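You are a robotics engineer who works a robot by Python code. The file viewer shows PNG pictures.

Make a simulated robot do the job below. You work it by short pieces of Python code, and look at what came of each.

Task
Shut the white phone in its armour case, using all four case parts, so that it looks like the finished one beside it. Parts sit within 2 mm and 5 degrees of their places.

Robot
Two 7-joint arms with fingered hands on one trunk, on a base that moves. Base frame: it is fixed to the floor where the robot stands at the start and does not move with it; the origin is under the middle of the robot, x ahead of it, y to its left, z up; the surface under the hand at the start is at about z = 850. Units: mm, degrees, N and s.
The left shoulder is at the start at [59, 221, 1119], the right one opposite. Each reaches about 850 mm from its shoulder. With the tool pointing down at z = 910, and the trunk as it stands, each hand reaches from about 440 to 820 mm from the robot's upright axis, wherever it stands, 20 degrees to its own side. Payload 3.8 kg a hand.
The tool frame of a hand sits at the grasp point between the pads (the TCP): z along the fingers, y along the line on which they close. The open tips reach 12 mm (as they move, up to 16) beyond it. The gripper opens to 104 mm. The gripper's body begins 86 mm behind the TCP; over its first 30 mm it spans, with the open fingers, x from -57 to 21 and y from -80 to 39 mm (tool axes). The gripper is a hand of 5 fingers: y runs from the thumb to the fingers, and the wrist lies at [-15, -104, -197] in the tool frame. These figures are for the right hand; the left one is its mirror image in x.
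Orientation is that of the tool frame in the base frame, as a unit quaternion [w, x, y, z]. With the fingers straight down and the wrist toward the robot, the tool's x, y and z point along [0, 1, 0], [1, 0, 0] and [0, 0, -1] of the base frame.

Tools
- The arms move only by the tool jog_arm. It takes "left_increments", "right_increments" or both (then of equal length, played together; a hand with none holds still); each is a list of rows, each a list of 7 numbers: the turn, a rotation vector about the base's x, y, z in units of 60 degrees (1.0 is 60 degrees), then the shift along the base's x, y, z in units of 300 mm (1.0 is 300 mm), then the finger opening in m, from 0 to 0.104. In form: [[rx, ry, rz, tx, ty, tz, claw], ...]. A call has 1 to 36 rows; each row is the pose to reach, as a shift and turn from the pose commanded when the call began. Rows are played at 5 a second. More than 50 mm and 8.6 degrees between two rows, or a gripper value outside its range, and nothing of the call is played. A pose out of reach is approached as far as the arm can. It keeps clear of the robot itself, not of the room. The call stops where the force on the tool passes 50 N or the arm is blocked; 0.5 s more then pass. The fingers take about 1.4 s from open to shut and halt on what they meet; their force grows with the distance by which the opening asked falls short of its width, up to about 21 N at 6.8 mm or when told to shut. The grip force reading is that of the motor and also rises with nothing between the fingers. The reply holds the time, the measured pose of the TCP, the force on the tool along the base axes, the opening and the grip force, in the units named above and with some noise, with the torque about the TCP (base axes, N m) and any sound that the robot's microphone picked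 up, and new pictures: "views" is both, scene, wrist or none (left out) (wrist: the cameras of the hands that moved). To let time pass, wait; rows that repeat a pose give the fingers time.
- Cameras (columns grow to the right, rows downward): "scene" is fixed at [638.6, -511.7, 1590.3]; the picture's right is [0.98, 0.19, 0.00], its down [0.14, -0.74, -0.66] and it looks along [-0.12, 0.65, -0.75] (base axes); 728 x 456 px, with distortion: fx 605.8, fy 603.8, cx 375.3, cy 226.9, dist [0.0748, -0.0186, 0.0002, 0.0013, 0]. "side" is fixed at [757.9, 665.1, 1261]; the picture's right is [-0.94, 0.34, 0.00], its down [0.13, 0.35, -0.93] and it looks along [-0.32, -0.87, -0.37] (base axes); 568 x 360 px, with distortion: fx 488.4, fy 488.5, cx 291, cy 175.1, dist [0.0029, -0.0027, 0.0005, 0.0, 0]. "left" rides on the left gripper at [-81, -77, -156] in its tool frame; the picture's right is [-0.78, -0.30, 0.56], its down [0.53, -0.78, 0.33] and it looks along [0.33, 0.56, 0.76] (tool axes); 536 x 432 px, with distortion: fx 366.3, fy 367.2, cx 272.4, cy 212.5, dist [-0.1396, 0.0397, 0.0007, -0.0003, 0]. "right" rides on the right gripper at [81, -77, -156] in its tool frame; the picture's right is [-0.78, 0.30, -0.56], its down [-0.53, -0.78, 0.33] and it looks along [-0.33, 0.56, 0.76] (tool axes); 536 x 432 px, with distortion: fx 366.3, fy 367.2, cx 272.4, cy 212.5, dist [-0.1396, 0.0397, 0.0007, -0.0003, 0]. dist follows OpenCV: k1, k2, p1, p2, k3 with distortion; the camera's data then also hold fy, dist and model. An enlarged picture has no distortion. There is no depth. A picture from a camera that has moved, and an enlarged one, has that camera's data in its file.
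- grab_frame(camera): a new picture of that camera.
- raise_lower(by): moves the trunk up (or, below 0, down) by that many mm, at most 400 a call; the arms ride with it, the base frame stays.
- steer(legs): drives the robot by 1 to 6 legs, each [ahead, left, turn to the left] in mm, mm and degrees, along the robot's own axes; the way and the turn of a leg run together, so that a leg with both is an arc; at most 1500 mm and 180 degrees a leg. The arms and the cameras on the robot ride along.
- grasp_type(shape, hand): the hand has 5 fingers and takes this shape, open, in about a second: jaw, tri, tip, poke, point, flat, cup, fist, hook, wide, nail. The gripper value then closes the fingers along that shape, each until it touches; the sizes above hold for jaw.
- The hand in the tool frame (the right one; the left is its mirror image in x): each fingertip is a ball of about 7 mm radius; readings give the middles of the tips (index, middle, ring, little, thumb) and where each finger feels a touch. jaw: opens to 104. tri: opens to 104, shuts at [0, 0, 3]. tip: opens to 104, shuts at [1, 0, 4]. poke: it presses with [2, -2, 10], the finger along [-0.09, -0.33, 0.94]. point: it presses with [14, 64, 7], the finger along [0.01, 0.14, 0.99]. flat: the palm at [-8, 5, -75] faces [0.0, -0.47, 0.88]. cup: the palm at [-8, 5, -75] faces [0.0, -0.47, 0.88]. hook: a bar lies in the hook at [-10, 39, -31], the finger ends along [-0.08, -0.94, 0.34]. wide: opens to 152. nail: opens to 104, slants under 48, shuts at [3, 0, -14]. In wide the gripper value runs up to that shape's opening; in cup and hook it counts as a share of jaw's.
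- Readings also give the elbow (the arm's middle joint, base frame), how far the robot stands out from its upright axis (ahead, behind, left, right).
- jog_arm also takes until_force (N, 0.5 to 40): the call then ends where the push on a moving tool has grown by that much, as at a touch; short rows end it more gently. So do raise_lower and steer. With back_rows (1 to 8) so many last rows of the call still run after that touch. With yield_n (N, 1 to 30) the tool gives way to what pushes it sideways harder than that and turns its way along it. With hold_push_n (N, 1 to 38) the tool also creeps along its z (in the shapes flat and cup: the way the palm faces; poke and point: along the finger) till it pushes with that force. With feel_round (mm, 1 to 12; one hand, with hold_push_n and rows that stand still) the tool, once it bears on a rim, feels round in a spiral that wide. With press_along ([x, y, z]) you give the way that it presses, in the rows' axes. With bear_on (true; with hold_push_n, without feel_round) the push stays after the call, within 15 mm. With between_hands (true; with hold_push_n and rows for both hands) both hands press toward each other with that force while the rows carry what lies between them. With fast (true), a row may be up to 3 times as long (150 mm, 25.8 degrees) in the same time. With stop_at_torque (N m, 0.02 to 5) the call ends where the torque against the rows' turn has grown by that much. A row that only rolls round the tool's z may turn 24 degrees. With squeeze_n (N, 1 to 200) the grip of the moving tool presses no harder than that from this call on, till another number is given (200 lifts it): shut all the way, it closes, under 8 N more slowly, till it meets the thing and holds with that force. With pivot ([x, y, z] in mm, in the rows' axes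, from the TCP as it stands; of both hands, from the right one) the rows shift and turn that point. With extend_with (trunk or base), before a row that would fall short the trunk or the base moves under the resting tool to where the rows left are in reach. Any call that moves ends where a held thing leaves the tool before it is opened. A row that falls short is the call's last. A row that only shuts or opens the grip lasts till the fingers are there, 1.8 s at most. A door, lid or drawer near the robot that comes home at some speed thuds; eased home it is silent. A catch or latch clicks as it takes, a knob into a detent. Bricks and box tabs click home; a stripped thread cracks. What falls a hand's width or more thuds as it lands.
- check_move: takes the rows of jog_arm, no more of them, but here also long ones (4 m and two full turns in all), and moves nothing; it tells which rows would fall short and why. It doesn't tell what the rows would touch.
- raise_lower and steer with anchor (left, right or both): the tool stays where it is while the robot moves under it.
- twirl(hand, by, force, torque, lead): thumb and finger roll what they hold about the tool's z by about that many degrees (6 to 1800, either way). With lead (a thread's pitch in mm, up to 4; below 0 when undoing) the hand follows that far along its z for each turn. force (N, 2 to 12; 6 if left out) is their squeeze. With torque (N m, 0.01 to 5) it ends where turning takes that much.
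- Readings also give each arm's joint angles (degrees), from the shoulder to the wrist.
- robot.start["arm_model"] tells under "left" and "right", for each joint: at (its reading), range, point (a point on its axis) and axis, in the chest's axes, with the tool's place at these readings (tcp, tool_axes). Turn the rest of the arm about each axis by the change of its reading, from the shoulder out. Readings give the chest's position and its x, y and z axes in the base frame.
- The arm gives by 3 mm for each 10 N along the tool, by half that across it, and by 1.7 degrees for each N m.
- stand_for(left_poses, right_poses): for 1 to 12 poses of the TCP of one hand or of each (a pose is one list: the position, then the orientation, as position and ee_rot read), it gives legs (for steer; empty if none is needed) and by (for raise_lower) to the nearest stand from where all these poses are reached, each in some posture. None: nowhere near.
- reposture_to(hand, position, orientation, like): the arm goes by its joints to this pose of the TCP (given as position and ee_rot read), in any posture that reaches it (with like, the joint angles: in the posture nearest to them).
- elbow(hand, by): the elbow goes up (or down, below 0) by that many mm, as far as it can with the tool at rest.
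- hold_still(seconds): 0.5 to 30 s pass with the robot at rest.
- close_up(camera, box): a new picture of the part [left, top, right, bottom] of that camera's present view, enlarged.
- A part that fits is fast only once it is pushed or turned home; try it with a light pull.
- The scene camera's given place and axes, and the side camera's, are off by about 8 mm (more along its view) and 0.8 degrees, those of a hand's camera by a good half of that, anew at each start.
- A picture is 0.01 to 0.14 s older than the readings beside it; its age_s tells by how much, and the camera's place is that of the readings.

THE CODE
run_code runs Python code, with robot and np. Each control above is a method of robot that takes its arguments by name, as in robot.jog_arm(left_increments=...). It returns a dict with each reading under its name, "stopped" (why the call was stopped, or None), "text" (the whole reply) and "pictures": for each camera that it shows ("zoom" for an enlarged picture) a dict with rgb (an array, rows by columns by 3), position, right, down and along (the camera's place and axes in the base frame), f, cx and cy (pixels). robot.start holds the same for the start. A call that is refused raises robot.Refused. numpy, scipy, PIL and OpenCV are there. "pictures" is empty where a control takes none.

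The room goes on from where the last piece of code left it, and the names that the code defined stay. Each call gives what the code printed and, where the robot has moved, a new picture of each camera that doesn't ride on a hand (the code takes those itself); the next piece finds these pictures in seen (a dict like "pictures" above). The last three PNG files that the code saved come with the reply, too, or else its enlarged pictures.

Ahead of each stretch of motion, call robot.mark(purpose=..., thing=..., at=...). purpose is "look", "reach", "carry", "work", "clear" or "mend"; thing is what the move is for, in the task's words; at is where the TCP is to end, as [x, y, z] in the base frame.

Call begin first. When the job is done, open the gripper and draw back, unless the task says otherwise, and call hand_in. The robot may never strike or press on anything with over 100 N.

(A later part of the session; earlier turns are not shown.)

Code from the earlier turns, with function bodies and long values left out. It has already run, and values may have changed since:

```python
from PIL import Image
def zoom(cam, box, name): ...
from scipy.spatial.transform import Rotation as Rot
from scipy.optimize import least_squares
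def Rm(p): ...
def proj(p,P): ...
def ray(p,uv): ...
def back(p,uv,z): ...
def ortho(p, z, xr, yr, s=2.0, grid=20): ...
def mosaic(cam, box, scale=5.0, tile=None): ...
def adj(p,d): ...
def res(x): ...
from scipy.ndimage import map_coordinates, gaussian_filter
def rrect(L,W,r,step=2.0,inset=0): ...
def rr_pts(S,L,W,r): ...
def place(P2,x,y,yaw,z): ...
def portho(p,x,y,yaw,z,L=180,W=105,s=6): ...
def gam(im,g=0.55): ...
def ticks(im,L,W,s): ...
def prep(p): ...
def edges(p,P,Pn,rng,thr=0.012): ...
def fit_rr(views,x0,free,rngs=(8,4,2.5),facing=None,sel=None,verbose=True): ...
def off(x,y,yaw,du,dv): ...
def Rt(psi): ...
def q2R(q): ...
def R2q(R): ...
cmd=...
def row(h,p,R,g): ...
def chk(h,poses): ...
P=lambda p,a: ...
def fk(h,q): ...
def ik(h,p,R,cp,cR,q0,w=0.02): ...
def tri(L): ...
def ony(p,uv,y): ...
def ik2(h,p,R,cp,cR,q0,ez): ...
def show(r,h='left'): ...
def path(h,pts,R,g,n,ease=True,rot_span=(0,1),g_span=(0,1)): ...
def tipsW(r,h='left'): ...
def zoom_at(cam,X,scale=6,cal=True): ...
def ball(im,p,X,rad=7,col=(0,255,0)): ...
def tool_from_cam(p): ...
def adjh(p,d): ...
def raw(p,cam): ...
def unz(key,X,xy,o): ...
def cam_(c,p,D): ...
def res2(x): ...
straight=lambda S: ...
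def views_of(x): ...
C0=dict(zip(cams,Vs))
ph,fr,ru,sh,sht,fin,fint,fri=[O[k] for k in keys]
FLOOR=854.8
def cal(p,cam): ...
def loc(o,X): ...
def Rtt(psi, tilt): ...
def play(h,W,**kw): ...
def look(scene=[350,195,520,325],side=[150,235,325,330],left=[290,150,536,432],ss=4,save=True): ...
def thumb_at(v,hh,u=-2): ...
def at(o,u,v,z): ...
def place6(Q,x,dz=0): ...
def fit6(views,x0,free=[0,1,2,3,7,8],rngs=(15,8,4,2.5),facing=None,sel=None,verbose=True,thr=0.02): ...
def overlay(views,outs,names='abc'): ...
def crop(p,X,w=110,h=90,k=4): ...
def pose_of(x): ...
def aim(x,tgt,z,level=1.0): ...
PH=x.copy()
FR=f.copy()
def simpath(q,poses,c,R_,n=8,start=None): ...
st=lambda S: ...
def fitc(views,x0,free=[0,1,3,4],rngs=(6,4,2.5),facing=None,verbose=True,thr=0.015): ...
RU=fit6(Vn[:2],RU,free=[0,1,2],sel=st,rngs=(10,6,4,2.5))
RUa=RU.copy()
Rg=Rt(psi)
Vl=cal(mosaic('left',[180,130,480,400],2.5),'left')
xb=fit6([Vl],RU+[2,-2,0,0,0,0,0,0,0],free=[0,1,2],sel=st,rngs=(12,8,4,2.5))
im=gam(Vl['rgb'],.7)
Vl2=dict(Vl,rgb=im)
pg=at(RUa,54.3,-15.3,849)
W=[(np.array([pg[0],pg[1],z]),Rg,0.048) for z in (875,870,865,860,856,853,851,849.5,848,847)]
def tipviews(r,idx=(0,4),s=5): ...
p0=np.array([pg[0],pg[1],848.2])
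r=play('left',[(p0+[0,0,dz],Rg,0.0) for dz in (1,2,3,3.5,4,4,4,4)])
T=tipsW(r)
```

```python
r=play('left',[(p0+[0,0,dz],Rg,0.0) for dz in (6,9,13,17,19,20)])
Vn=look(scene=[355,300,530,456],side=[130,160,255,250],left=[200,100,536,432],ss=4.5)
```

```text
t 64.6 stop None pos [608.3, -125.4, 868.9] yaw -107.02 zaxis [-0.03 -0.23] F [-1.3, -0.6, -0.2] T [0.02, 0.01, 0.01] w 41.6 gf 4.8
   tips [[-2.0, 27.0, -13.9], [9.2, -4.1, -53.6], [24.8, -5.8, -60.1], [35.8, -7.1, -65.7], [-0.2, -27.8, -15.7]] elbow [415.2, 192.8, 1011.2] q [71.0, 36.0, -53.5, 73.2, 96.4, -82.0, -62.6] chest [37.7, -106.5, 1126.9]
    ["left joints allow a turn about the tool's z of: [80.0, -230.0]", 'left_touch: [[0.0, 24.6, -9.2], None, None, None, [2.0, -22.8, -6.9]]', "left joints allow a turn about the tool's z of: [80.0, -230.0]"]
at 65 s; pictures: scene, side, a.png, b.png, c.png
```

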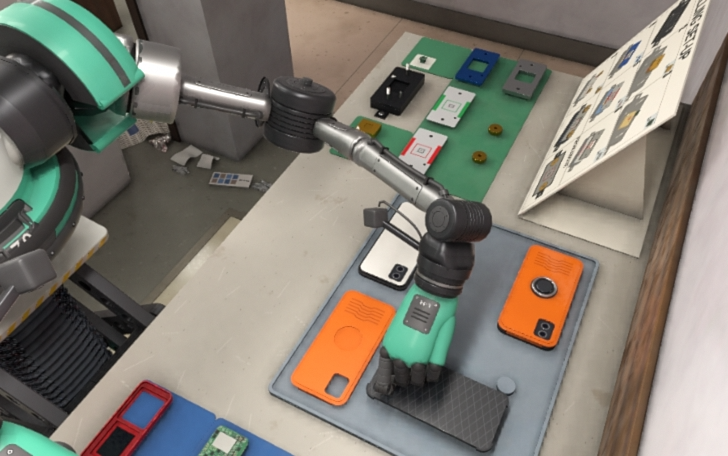

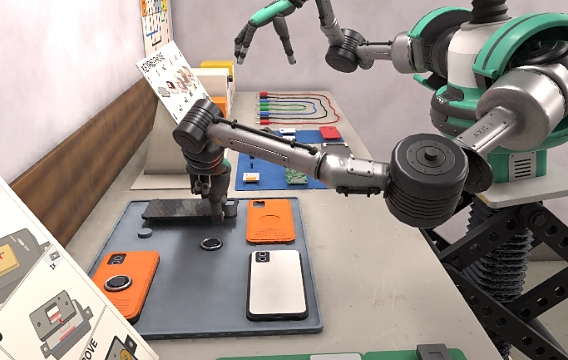

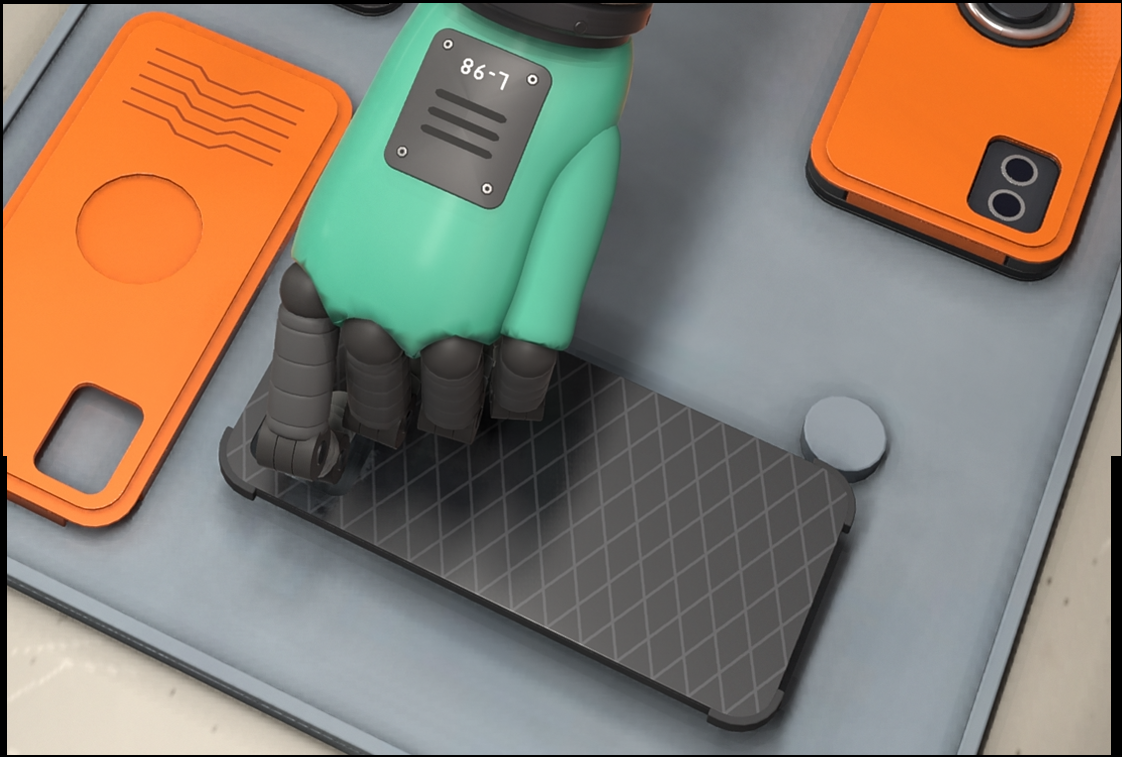

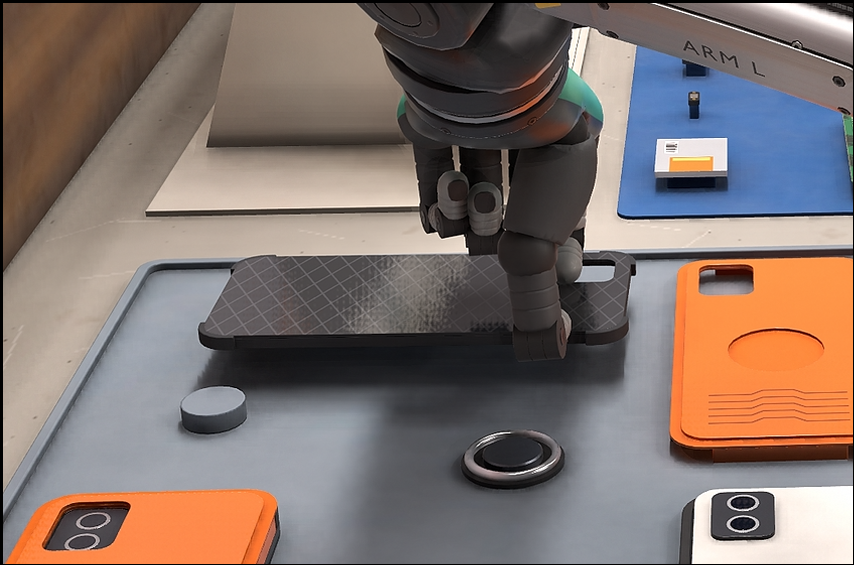

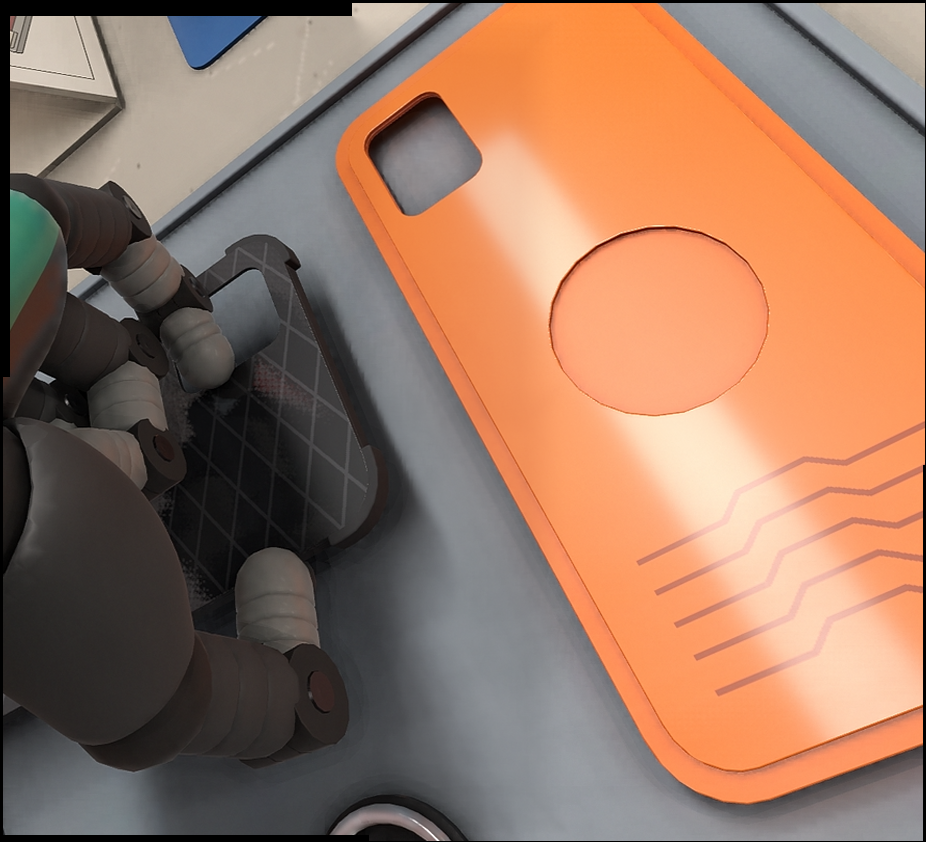

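```python
np.set_printoptions(suppress=True,linewidth=150)
x=fit6(Vn[:2],RU+[0,0,0,19,0,0,0,0,0],sel=st,rngs=(12,8,4,2.5))
def carry_path(x,tgt,z,n,via=None,level=1.0,rot_span=(0.02,0.95),lift=0):
    p,R=pose_of(x); Rg_=Rot.from_euler('ZYX',[tgt[2],x[7]*(1-level),x[8]*(1-level)],degrees=True).as_matrix()
    pe=np.array([tgt[0],tgt[1],z]); c0,R0,g=cmd['left']
    keep=cmd['left']; cmd['left']=[p,R,g]
    pts=via if via is not None else [p+[0,0,lift],pe+[0,0,lift]]
    Wp=path('left',list(pts)+[pe],Rg_,g,n,rot_span=rot_span); cmd['left']=keep
    return [(pp+RR@R.T@(c0-p),RR@R.T@R0,g) for pp,RR,_ in Wp]
W=carry_path(x,PH,875.0,18,lift=8)
print(np.round(W[-1][0],1)); print(robot.check_move(left_increments=[row('left',*w) for w in W])['text'])
r=play('left',W)
Vn=look(scene=[345,185,475,305],side=[215,215,325,330],left=[200,130,440,400],ss=5,save=False)
x=fit6(Vn[:2],[*PH[:3],875,*ru[4:]],sel=st,rngs=(15,12,8,4,2.5))
print('rel',np.round(loc(PH,x[:2]),2),round(x[2]-PH[2],2))
overlay(Vn,[(x,(0,255,0)),(PH,(255,0,0))])
```

```text
[ 654.42 -156.38  162.66  878.58    0.17   -0.89] n 267 med 0.24
[544.7  51.9 864.5]
every row is in reach
left fingertips at the last pose, as now bent (base frame): [[569.0, 42.0, 880.0], [541.0, 62.0, 918.0], [544.0, 78.0, 925.0], [546.0, 89.0, 931.0], [516.0, 59.0, 880.0]]
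t 69.4 stop None pos [543.2, 50.0, 866.1] yaw -16.51 zaxis [ 1.4  -0.53] F [-0.4, -1.2, 0.1] T [-0.03, 0.0, 0.0] w 41.4 gf 4.7
   tips [[-1.6, 26.9, -13.4], [9.2, -4.1, -53.6], [24.8, -5.8, -60.1], [35.8, -7.1, -65.7], [-1.3, -28.2, -15.0]] elbow [270.7, 378.1, 1097.9] q [46.2, 86.9, -48.8, 131.0, 50.1, -56.2, 55.1] chest [37.6, -106.4, 1126.5]
    ["left joints allow a turn about the tool's z of: [220.0, -110.0]", 'left_touch: [[0.2, 24.0, -9.4], None, None, None, [2.0, -23.0, -7.6]]', "left joints allow a turn about the tool's z of: [220.0, -110.0]"]
[ 573.93   89.48 -107.14  876.25   -2.22   -0.27] n 191 med 0.45
rel [7.84 1.11] -0.09
at 69 s; pictures: scene, side, a.png, b.png, c.png
```

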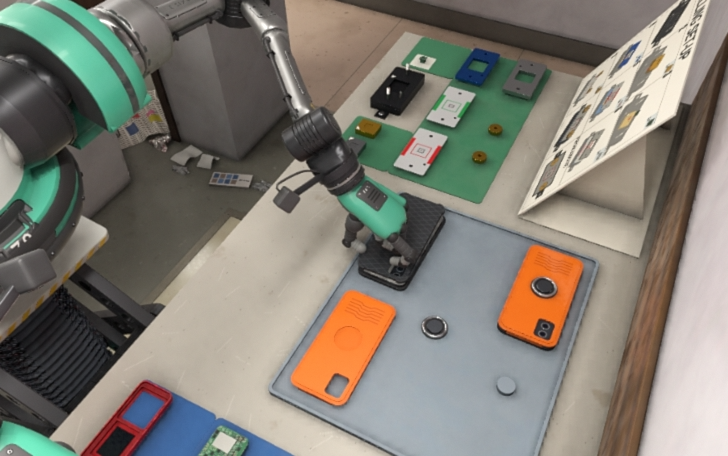

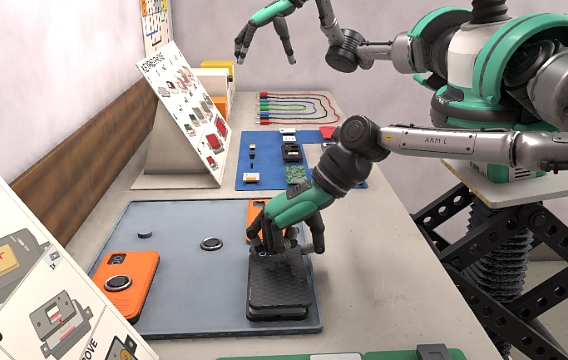

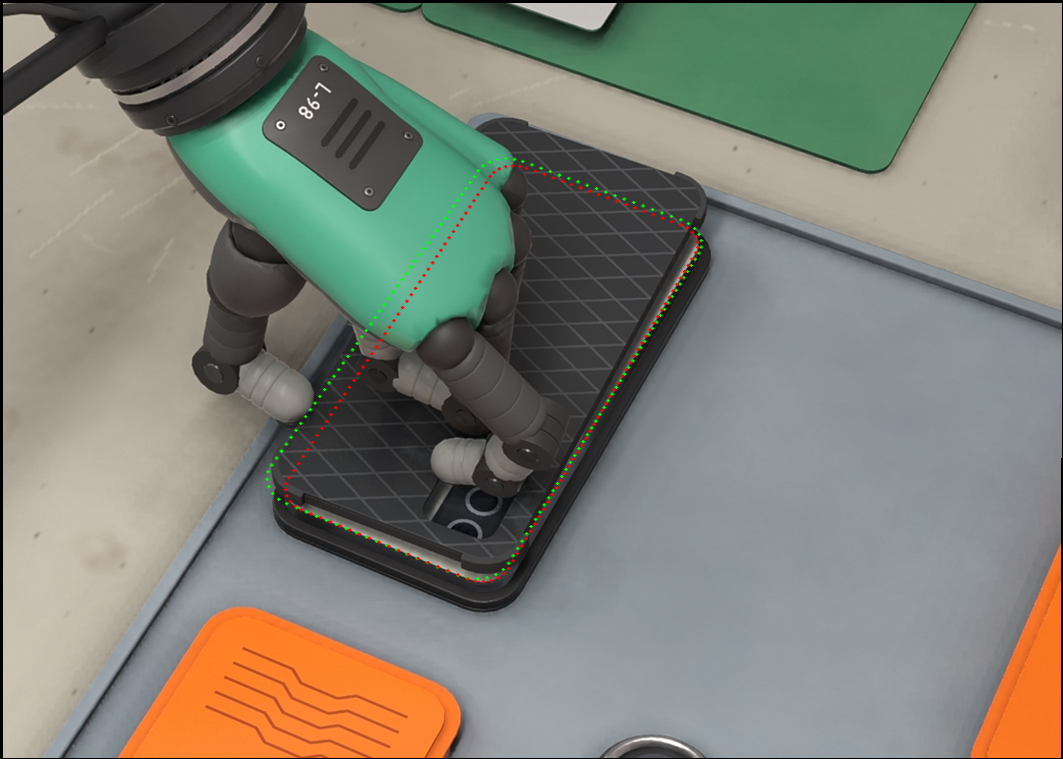

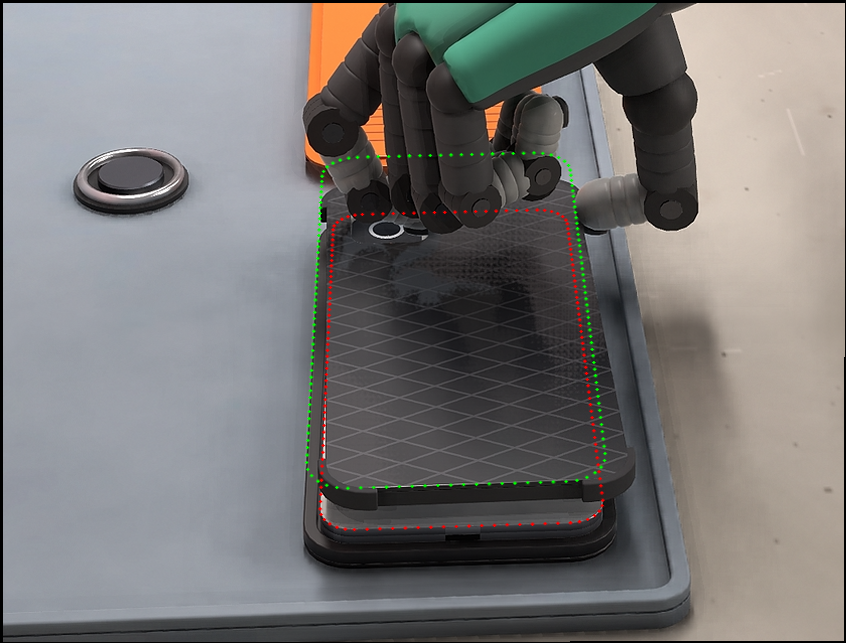

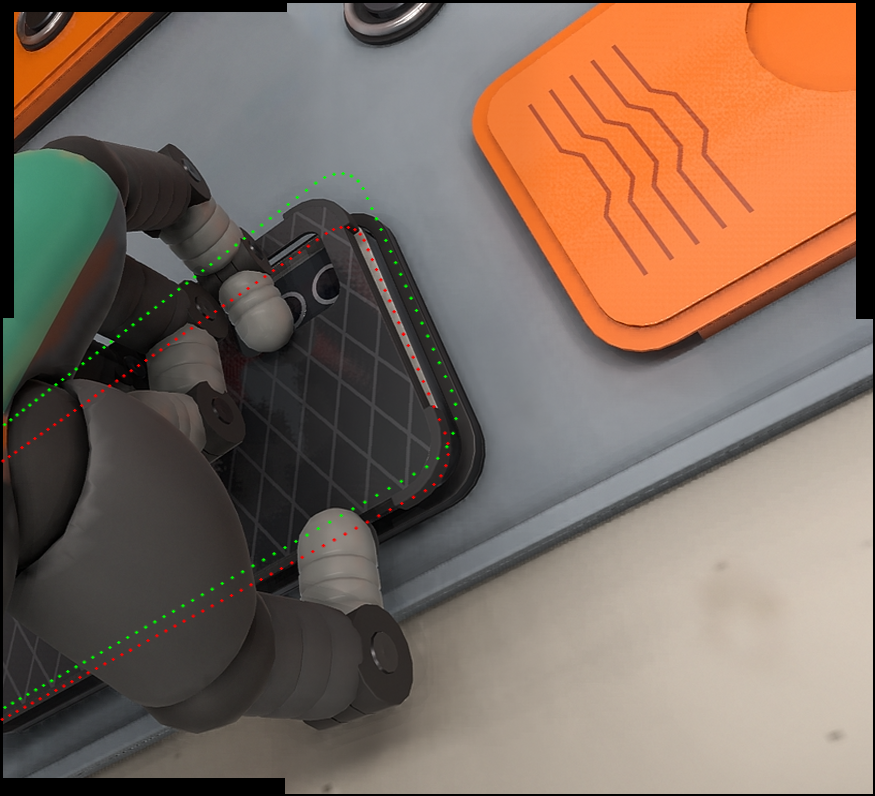

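```python
def pnp(obsl,x0,free=[0,1,2,3,7,8]):
    x=np.array(list(x0)+[0,0][:9-len(x0)],float)
    def r_(v):
        y=x.copy(); y[free]=v
        return np.concatenate([proj(p,place6(np.array([q]),y))[0]-uv for p,q,uv in obsl])
    s=least_squares(r_,x[free]); x[free]=s.x; print('pnp',np.round(x[[0,1,2,3,7,8]],2),np.round(np.abs(s.fun).max(),1)); return x
a,b=Vn[:2]
x=pnp([(a,(-84.3,-26.6),(527,120)),(a,(-84.3,26.6),(675,173)),(a,(-68,41.3),(700,214)),(a,(84.3,26.6),(462,561)),(a,(84.3,-26.6),(302,501)),
 (b,(-84.3,26.6),(377,491)),(b,(-84.3,-26.6),(582,486)),(b,(-68,-41.3),(631,447))],[*PH[:3],875,*ru[4:]])
# lattice template from the first scene mosaic
def hp(p):
    if '_hp' not in p:
        g=np.log(p['rgb'].astype(float).mean(2)+8); h=gaussian_filter(g,0.8)-gaussian_filter(g,4); p['_hp']=np.clip(h,-0.08,0.08)
    return p['_hp']
U,Vv=np.meshgrid(np.arange(-79,79,0.4),np.arange(-36,36,0.4)); Qg=np.c_[U.ravel(),Vv.ravel()]
Qg=Qg[~((np.abs(Qg[:,0]-60)<19)&(np.abs(Qg[:,1]-20)<15))&~((np.abs(Qg[:,0])>73)&(np.abs(Qg[:,1])>30))]
def samp(p,Q,x):
    uv=proj(p,place6(Q,x)); return map_coordinates(hp(p),[uv[:,1],uv[:,0]],order=1,cval=0)
ru9=np.array([*ru,0,0]); TPL=samp(C0['scene'],Qg,ru9); TPL-=TPL.mean()
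from scipy.optimize import minimize
def lat(views,x0,free=[0,1,2,3,7,8]):
    x=np.array(x0,float)
    def c(v):
        y=x.copy(); y[free]=x[free]+v
        return -sum((samp(p,Qg,y)*TPL).mean() for p in views)/TPL.var()
    s=minimize(c,np.zeros(len(free)),method='Nelder-Mead',options=dict(initial_simplex=np.vstack([np.zeros(len(free)),0.3*np.eye(len(free))]),xatol=0.005,fatol=1e-5,maxiter=1500))
    x[free]+=s.x; print('lat',np.round(x[[0,1,2,3,7,8]],2),[round((samp(p,Qg,x)*TPL).mean()/TPL.var(),3) for p in views]); return x
x=lat(Vn[:2],x)
print('rel',np.round(loc(PH,x[:2]),2),round(x[2]-PH[2],2))
print(np.round(place6(np.array([[80,37],[-80,37],[80,-37],[-80,-37]]),x)[:,2]-5.5-FLOOR,1))
overlay(Vn[:2],[(x,(0,255,0)),(FR,(255,0,0))])
```

```text
pnp [ 573.84   99.85 -105.45  877.02    2.36    1.26] 3.9
lat [ 573.66   99.93 -105.66  877.83    1.85    0.3 ] [np.float64(0.601), np.float64(0.796)]
rel [-2.07 -2.22] 1.39
[15.1 20.3 14.8 19.9]
at 69 s; pictures: a.png, b.png
```

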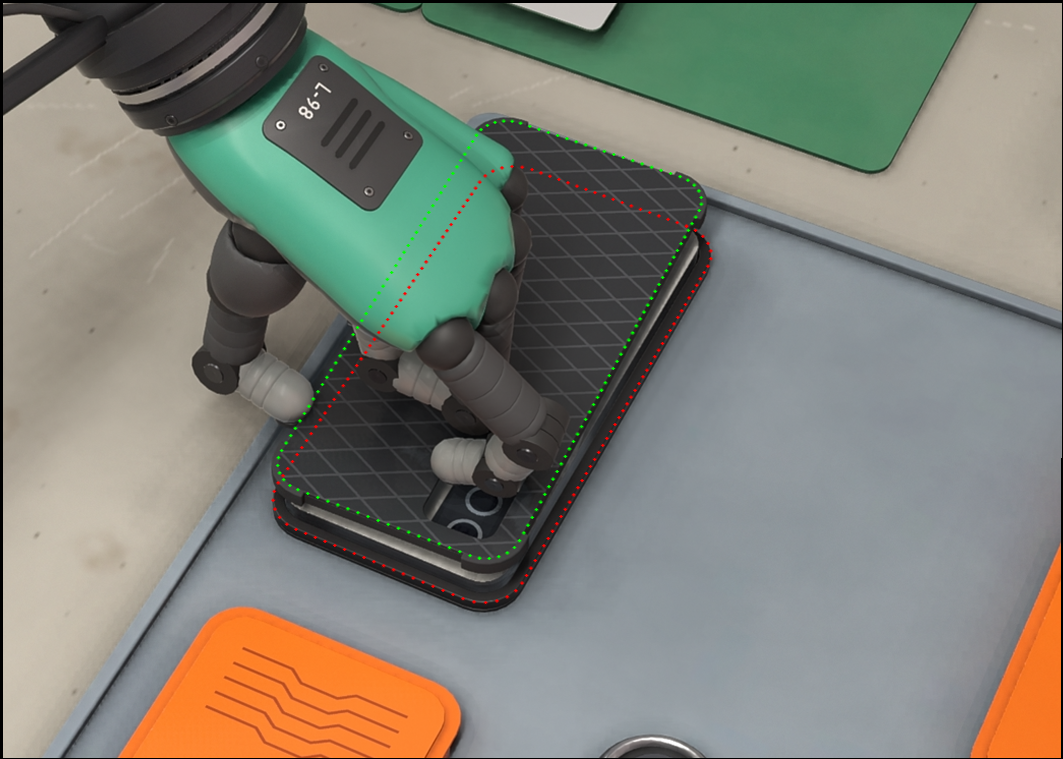

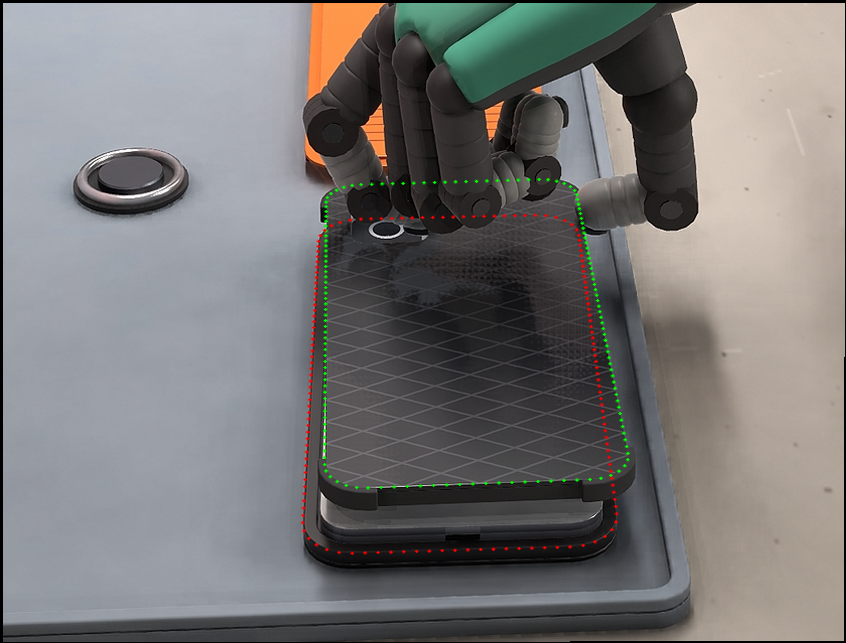

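```python
def aim6(x,t):
    p,R=pose_of(x); pt,Rg_=pose_of(t); dR=Rg_@R.T
    return pt+dR@(cmd['left'][0]-p), dR@cmd['left'][1]
def tgt(o,du,dv,z,pitch=0,roll=0,dyaw=0,dims=None):
    c=off(*o[:3],du,dv); return np.array([c[0],c[1],o[2]+dyaw,z,*(ru[4:] if dims is None else dims),pitch,roll])
t=tgt(PH,-0.4,0,873.8,-1.7,0)
pt,Rr=aim6(x,t); print(np.round(pt-cmd['left'][0],2))
r=play('left',path('left',[pt],Rr,0.0,5))
def meas_ru(x0):
    global Vn
    Vn=look(scene=[345,185,475,305],side=[215,215,325,330],left=None,ss=5,save=False)
    # coarse search then refine
    best=None
    for du in (-1.5,0,1.5):
        for dv in (-1.5,-.5,.5,1.5):
            for dz in (-1.5,-.5,.5,1.5):
                y=np.array(x0,float); y[:2]=off(*x0[:3],du,dv); y[3]+=dz
                c=sum((samp(p,Qg[::3],y)*TPL[::3]).mean() for p in Vn)
                if best is None or c>best[0]: best=(c,y)
    x=lat(Vn,best[1]); x=lat(Vn,x)
    print('rel',np.round(loc(PH,x[:2]),2),round(x[2]-PH[2],2),'ends',np.round(loc(PH,place6(np.array([[80,0],[-80,0]]),x,-5.5))-[[80,0],[-80,0]],2).tolist())
    print('skirt bottoms',np.round(place6(np.array([[80,37],[-80,37],[80,-37],[-80,-37]]),x)[:,2]-5.5-FLOOR,1))
    overlay(Vn,[(x,(0,255,0)),(FR,(255,0,0))]); return x
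x=meas_ru(t)
```

```text
[ 0.2  -2.2  -0.58]
t 70.8 stop None pos [543.5, 49.7, 865.3] yaw -17.88 zaxis [-0.13 -3.92] F [-0.2, -0.1, -0.1] T [-0.03, -0.01, 0.0] w 41.4 gf 5.6
   tips [[-1.6, 26.9, -13.4], [9.2, -4.1, -53.6], [24.8, -5.8, -60.1], [35.8, -7.1, -65.7], [-1.3, -28.2, -15.0]] elbow [268.5, 380.2, 1104.4] q [45.7, 88.6, -48.9, 129.5, 54.9, -50.7, 52.3] chest [37.8, -106.4, 1126.5]
    ["left joints allow a turn about the tool's z of: [210.0, -120.0]", 'left_touch: [[-0.5, 23.5, -8.8], None, None, None, [1.4, -23.2, -6.8]]', "left joints allow a turn about the tool's z of: [210.0, -120.0]"]
lat [ 576.16   96.32 -107.1   875.38   -1.93   -0.35] [np.float64(0.588), np.float64(0.05)]
lat [ 576.16   96.32 -107.11  875.36   -1.93   -0.33] [np.float64(0.588), np.float64(0.05)]
rel [0.65 1.23] -0.05 ends [[0.79, 1.12], [0.88, 1.27]]
skirt bottoms [17.5 12.2 18.  12.6]
at 71 s; pictures: scene, side, a.png, b.png
```

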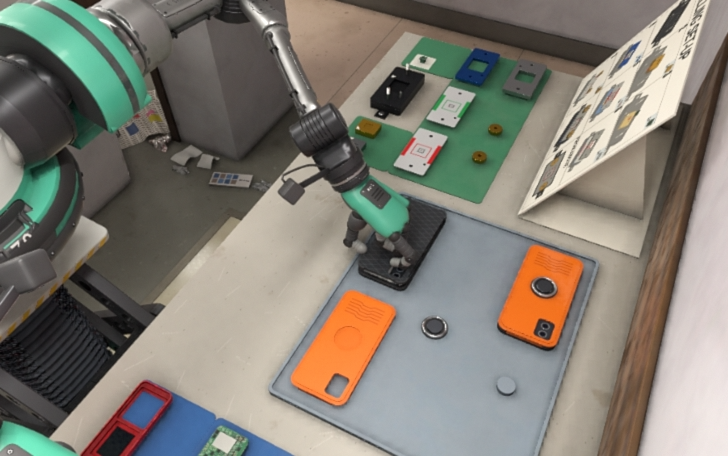

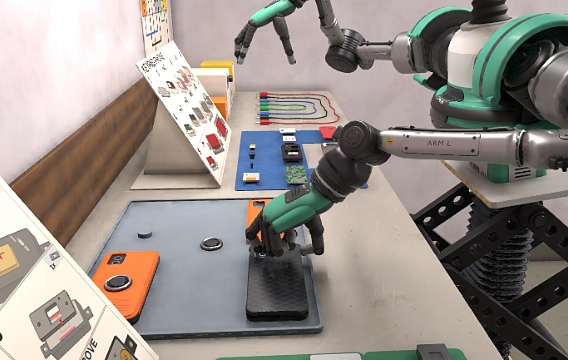

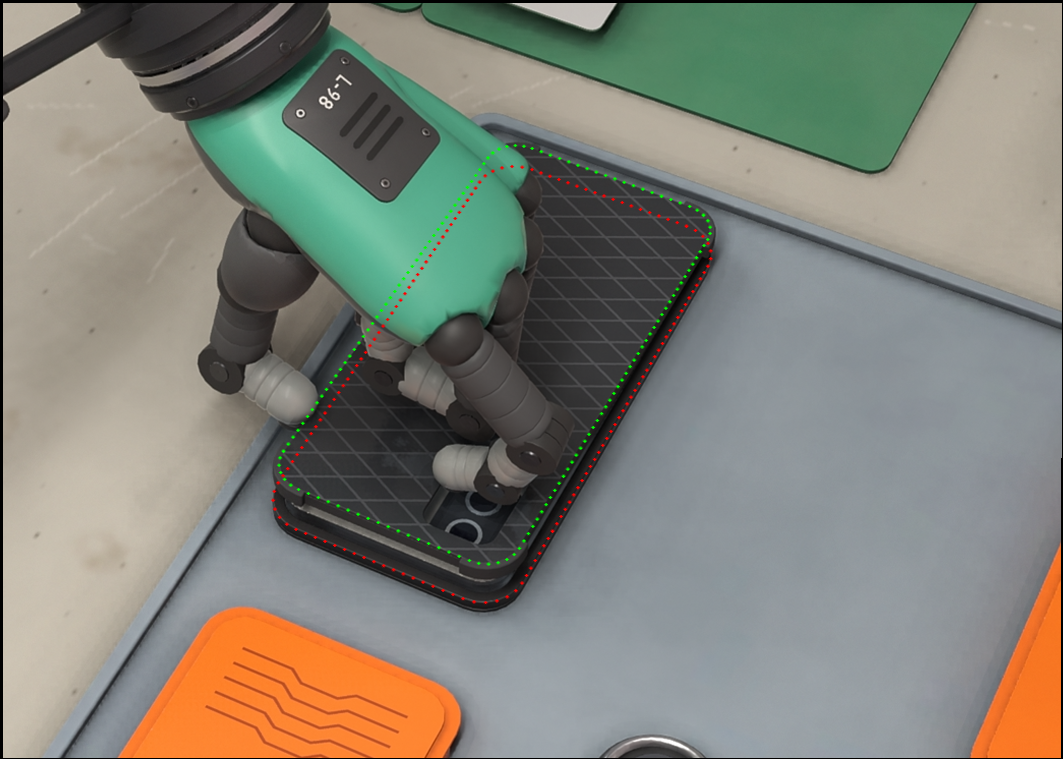

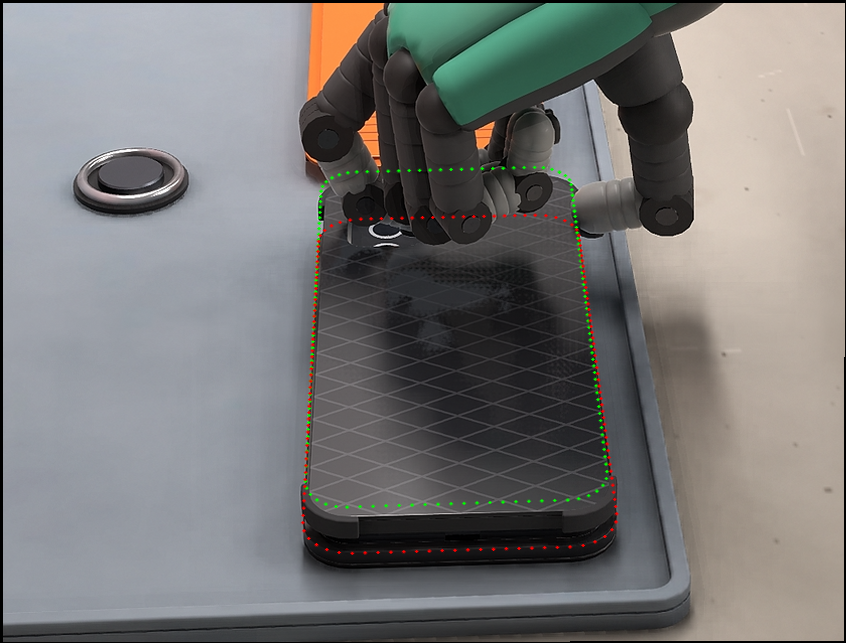

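```python
def lock(views,x):
    d=np.array([x[0],x[1],x[3]])-views[0]['position']; d/=np.linalg.norm(d); best=None
    for s_ in np.arange(-6,6.1,0.25):
        for dp in (-.6,-.3,0,.3,.6):
            for dr in (-.8,0,.8):
                y=x.copy(); y[[0,1,3]]+=d*s_; y[7]+=dp; y[8]+=dr
                c=sum((samp(p,Qg[::5],y)*TPL[::5]).mean() for p in views)
                if best is None or c>best[0]: best=(c,y)
    return lat(views,lat(views,best[1]))
def rep(x,o=None,h=5.5):
    o=PH if o is None else o
    print('rel',np.round(loc(o,x[:2]),2),round(x[2]-o[2],2),'ends',np.round(loc(o,place6(np.array([[80,0],[-80,0]]),x,-h))-[[80,0],[-80,0]],2).tolist())
    print('skirt bottoms',np.round(place6(np.array([[80,37],[-80,37],[80,-37],[-80,-37]]),x)[:,2]-h-FLOOR,1))
x=lock(Vn,x); rep(x); overlay(Vn[1:],[(x,(0,255,0)),(FR,(255,0,0))])
f=fit6(Vn,FR,free=[0,1,2],facing=-1,rngs=(3,2))
```

```text
lat [ 575.92   98.18 -107.25  873.16   -1.69   -0.11] [np.float64(0.589), np.float64(0.83)]
lat [ 575.92   98.18 -107.25  873.15   -1.69   -0.1 ] [np.float64(0.589), np.float64(0.83)]
rel [-1.06  0.46] -0.19 ends [[-0.93, 0.19], [-0.86, 0.72]]
skirt bottoms [15.2 10.4 15.3 10.6]
[ 575.78   97.69 -107.07  859.99    0.      0.  ] n 173 med 0.25
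at 71 s; pictures: a.png
```

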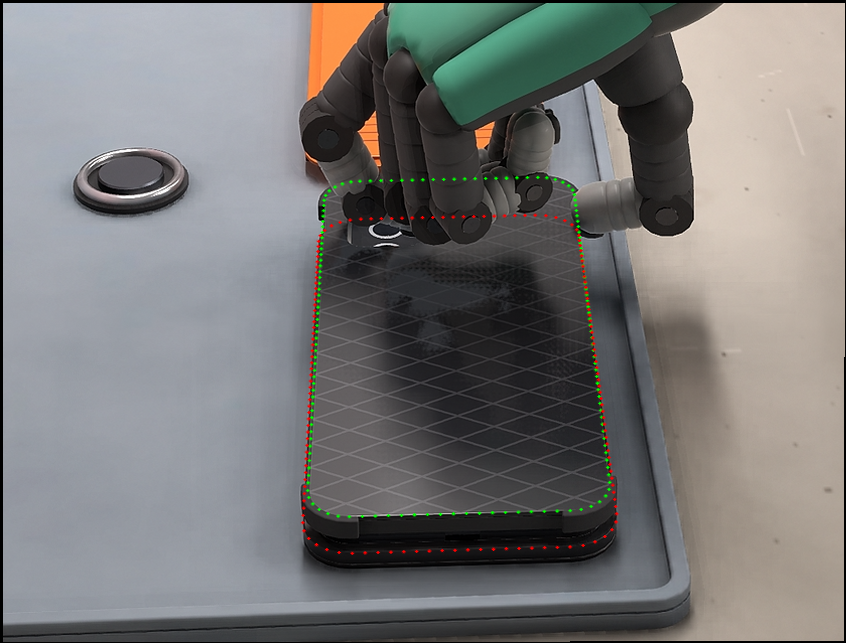

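```python
t1=tgt(PH,-0.9,-0.15,873.1,-1.69,-0.1); t2=tgt(PH,-0.7,-0.15,871.0,-1.69,-0.1); t3=tgt(PH,0.2,-0.15,869.6,-1.69,-0.1)
P1,P2,P3=[aim6(x,t) for t in (t1,t2,t3)]
W=[(P1[0],P1[1],0.0),((P1[0]+P2[0])/2,P2[1],0.0),(P2[0],P2[1],0.0),((P2[0]+P3[0])/2,P3[1],0.0),(P3[0],P3[1],0.0)]
r=play('left',W)
def meas_ru(x0):
    global Vn
    Vn=look(scene=[345,185,475,305],side=[215,215,325,330],left=None,ss=5,save=False)
    best=None
    for du in np.arange(-3,3.1,0.75):
        for dv in np.arange(-2,2.1,0.5):
            for dy in (-.5,0,.5):
                y=np.array(x0,float); y[:2]=off(*x0[:3],du,dv); y[2]+=dy
                c=(samp(Vn[0],Qg[::5],y)*TPL[::5]).mean()
                if best is None or c>best[0]: best=(c,y)
    x=lock(Vn,lat(Vn[:1],best[1],free=[0,1,2,7])); rep(x)
    overlay(Vn,[(x,(0,255,0))]); return x
x=meas_ru(t3)
```

```text
t 72.0 stop None pos [542.1, 48.4, 860.6] yaw -17.88 zaxis [-0.13 -3.92] F [0.8, 1.2, 0.3] T [-0.03, -0.01, 0.05] w 41.4 gf 4.8
   tips [[-1.6, 26.9, -13.4], [9.2, -4.1, -53.6], [24.8, -5.8, -60.1], [35.8, -7.1, -65.7], [-1.3, -27.7, -14.6]] elbow [269.0, 381.2, 1105.4] q [45.2, 88.4, -49.3, 129.7, 53.6, -50.3, 53.2] chest [37.8, -106.4, 1126.5]
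    ["left joints allow a turn about the tool's z of: [210.0, -120.0]", 'left_touch: [[0.1, 24.1, -9.2], None, None, None, [1.6, -22.5, -7.3]]', "left joints allow a turn about the tool's z of: [210.0, -120.0]"]
lat [ 574.83   96.92 -107.69  869.6    -0.93   -0.1 ] [np.float64(0.605)]
lat [ 574.75   97.31 -107.79  869.13   -0.88    0.23] [np.float64(0.608), np.float64(0.815)]
lat [ 574.75   97.31 -107.8   869.13   -0.88    0.23] [np.float64(0.608), np.float64(0.815)]
rel [ 0.12 -0.4 ] -0.74 ends [[0.19, -1.41], [0.22, 0.65]]
skirt bottoms [10.2  7.8  9.9  7.5]
at 72 s; pictures: scene, side, a.png, b.png
```

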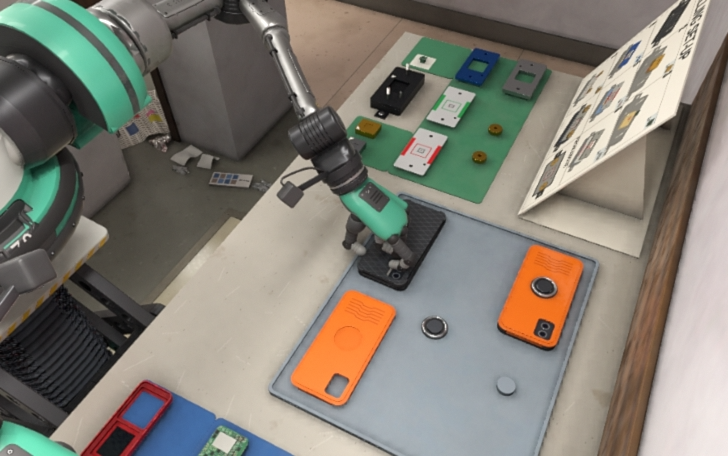

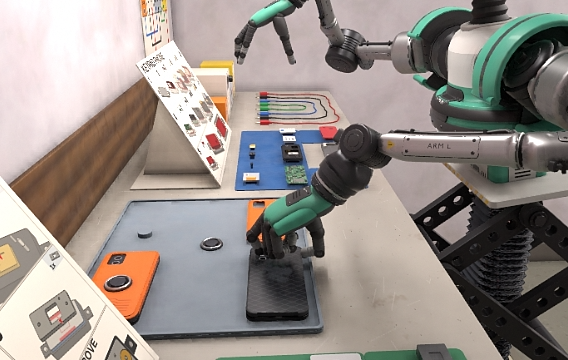

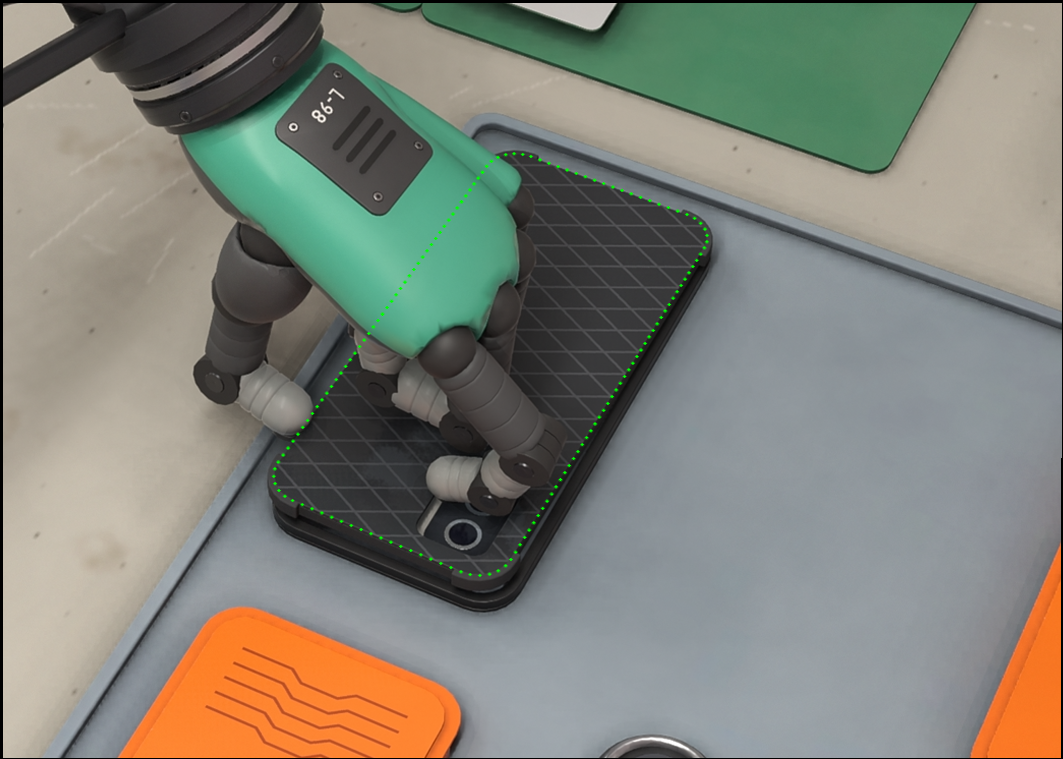

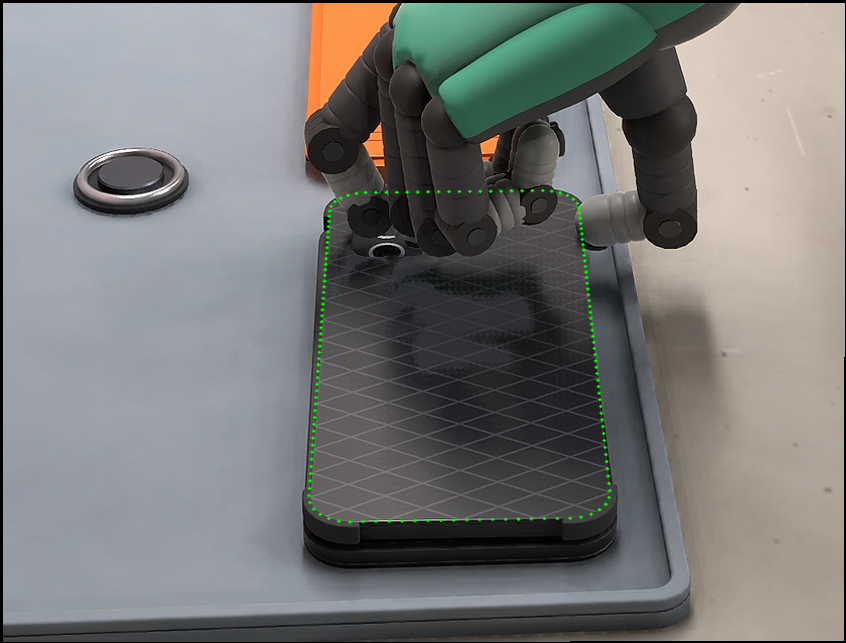

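```python
vv=at(PH,0,1,0)-at(PH,0,0,0); uu=at(PH,1,0,0)-at(PH,0,0,0)
p0,R0=cmd['left'][0],cmd['left'][1]
r=play('left',[(p0+vv*0.8+[0,0,0.2],R0,0.0),(p0+vv*1.5+[0,0,0.2],R0,0.0),(p0+vv*1.5+[0,0,-0.3],R0,0.0)])
x=meas_ru(x+[0.5,0,0.4,0,0,0,0,0,0])
```

```text
t 73.0 stop None pos [544.0, 48.1, 860.5] yaw -17.88 zaxis [-0.13 -3.92] F [-0.5, -0.5, -1.1] T [0.0, 0.02, 0.04] w 41.3 gf 4.9
   tips [[-1.6, 26.9, -13.4], [9.2, -4.1, -53.6], [24.8, -5.8, -60.1], [35.8, -7.1, -65.7], [-1.3, -27.7, -14.6]] elbow [270.0, 382.5, 1103.5] q [45.3, 88.2, -49.2, 129.3, 53.9, -50.5, 52.8] chest [37.7, -106.4, 1126.5]
    ["left joints allow a turn about the tool's z of: [210.0, -120.0]", 'left_touch: [[0.3, 23.7, -9.2], None, None, None, [1.7, -22.4, -6.8]]', "left joints allow a turn about the tool's z of: [210.0, -120.0]"]
lat [ 576.24   97.95 -107.51  869.13   -0.99    0.23] [np.float64(0.594)]
lat [ 576.24   97.77 -107.45  869.36   -0.96    0.04] [np.float64(0.596), np.float64(0.818)]
lat [ 576.24   97.77 -107.45  869.36   -0.96    0.04] [np.float64(0.596), np.float64(0.818)]
rel [-0.76  0.89] -0.4 ends [[-0.68, 0.34], [-0.65, 1.44]]
skirt bottoms [10.4  7.7 10.4  7.7]
at 73 s; pictures: scene, side, a.png, b.png
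```

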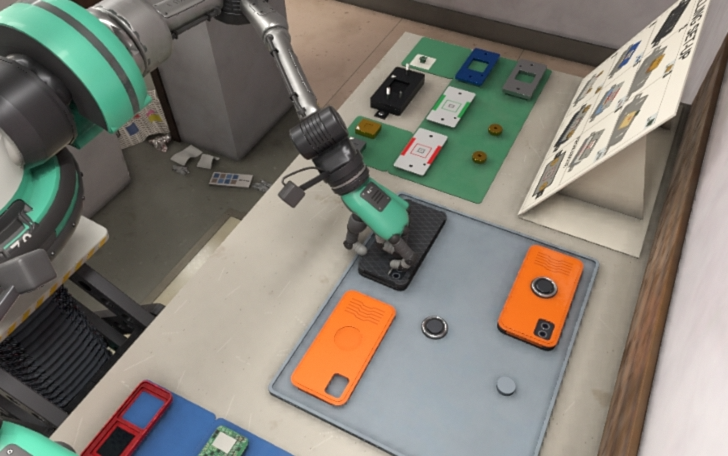

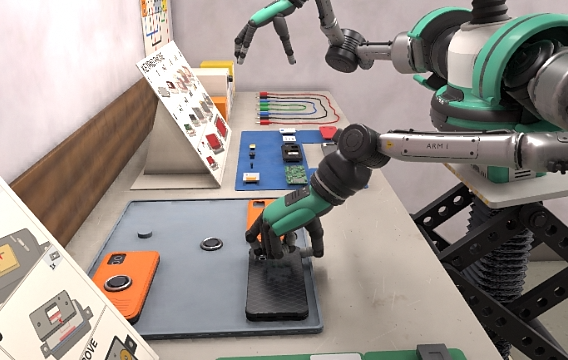

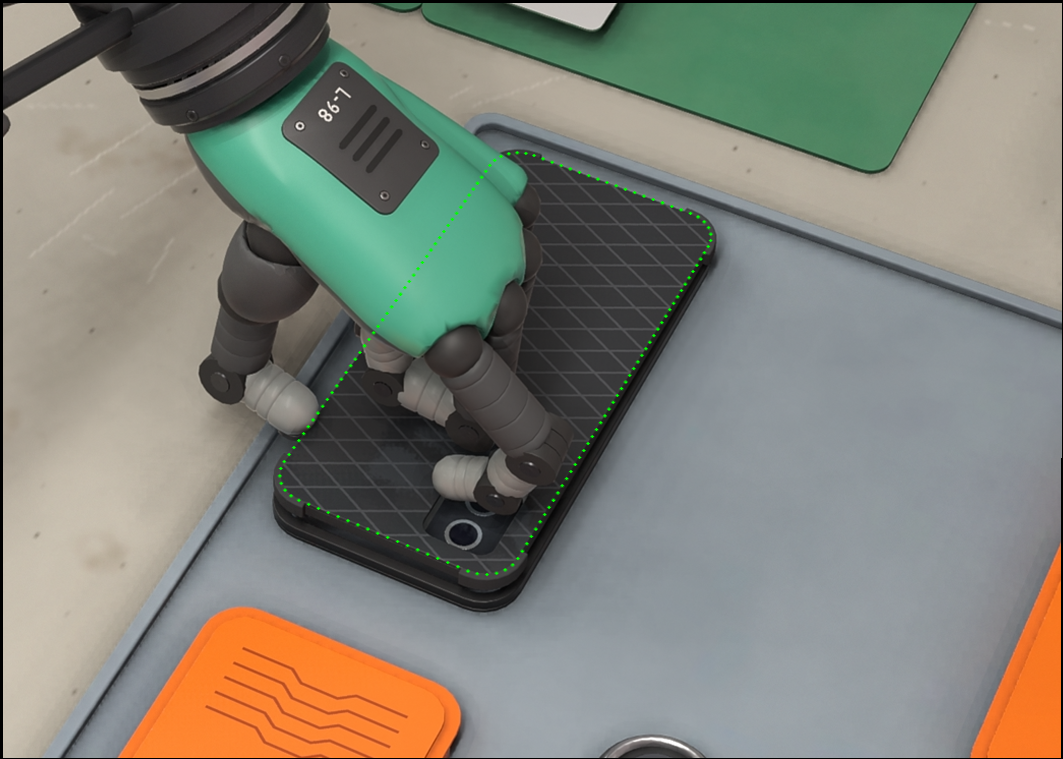

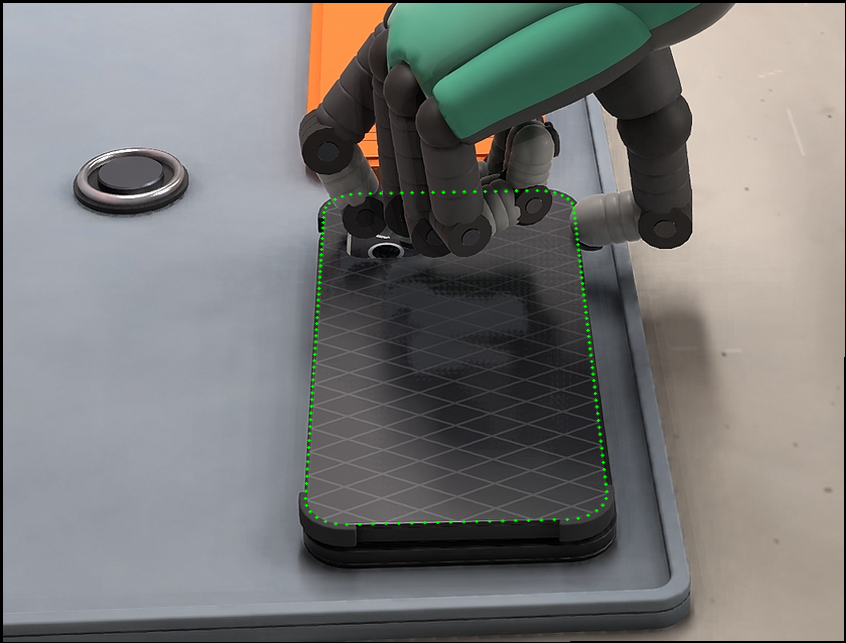

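```python
robot.mark(purpose='clear',thing='black rubber back',at=[544,48,868])
p0,R0=cmd['left'][0]+uu*0.6-vv*0.3,cmd['left'][1]
r=play('left',[(p0,R0,0.0),(p0,R0,0.050),(p0,R0,0.050),(p0,R0,0.050),(p0+[0,0,2],R0,0.050),(p0+[0,0,6],R0,0.050),(p0+[0,0,8],R0,0.050)],squeeze_n=200)
y=x.copy(); y[3]=867; y[7]=0
x=meas_ru(y)
```

```text
t 75.5 stop None pos [543.6, 48.7, 870.1] yaw -18.04 zaxis [-0.01 -3.69] F [-0.7, 0.6, -0.3] T [-0.01, 0.02, -0.01] w 49.3 gf 0.0
   tips [[-1.1, 32.4, -13.3], [8.9, -4.1, -47.2], [24.8, -6.7, -55.4], [35.8, -7.6, -61.5], [-1.0, -32.9, -14.3]] elbow [269.7, 380.0, 1103.6] q [46.0, 88.7, -48.3, 129.8, 55.5, -51.4, 52.2] chest [37.8, -106.4, 1126.5]
    ["left joints allow a turn about the tool's z of: [210.0, -120.0]", "left joints allow a turn about the tool's z of: [210.0, -120.0]"]
lat [ 576.13   96.37 -107.42  867.     -0.15    0.04] [np.float64(0.603)]
lat [ 576.03   97.19 -107.44  866.01    0.     -0.03] [np.float64(0.604), np.float64(0.919)]
lat [ 576.03   97.19 -107.44  866.01    0.     -0.03] [np.float64(0.604), np.float64(0.919)]
rel [-0.15  0.85] -0.38 ends [[-0.15, 0.31], [-0.15, 1.39]]
skirt bottoms [5.7 5.7 5.7 5.7]
at 75 s; pictures: scene, side, a.png, b.png
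```

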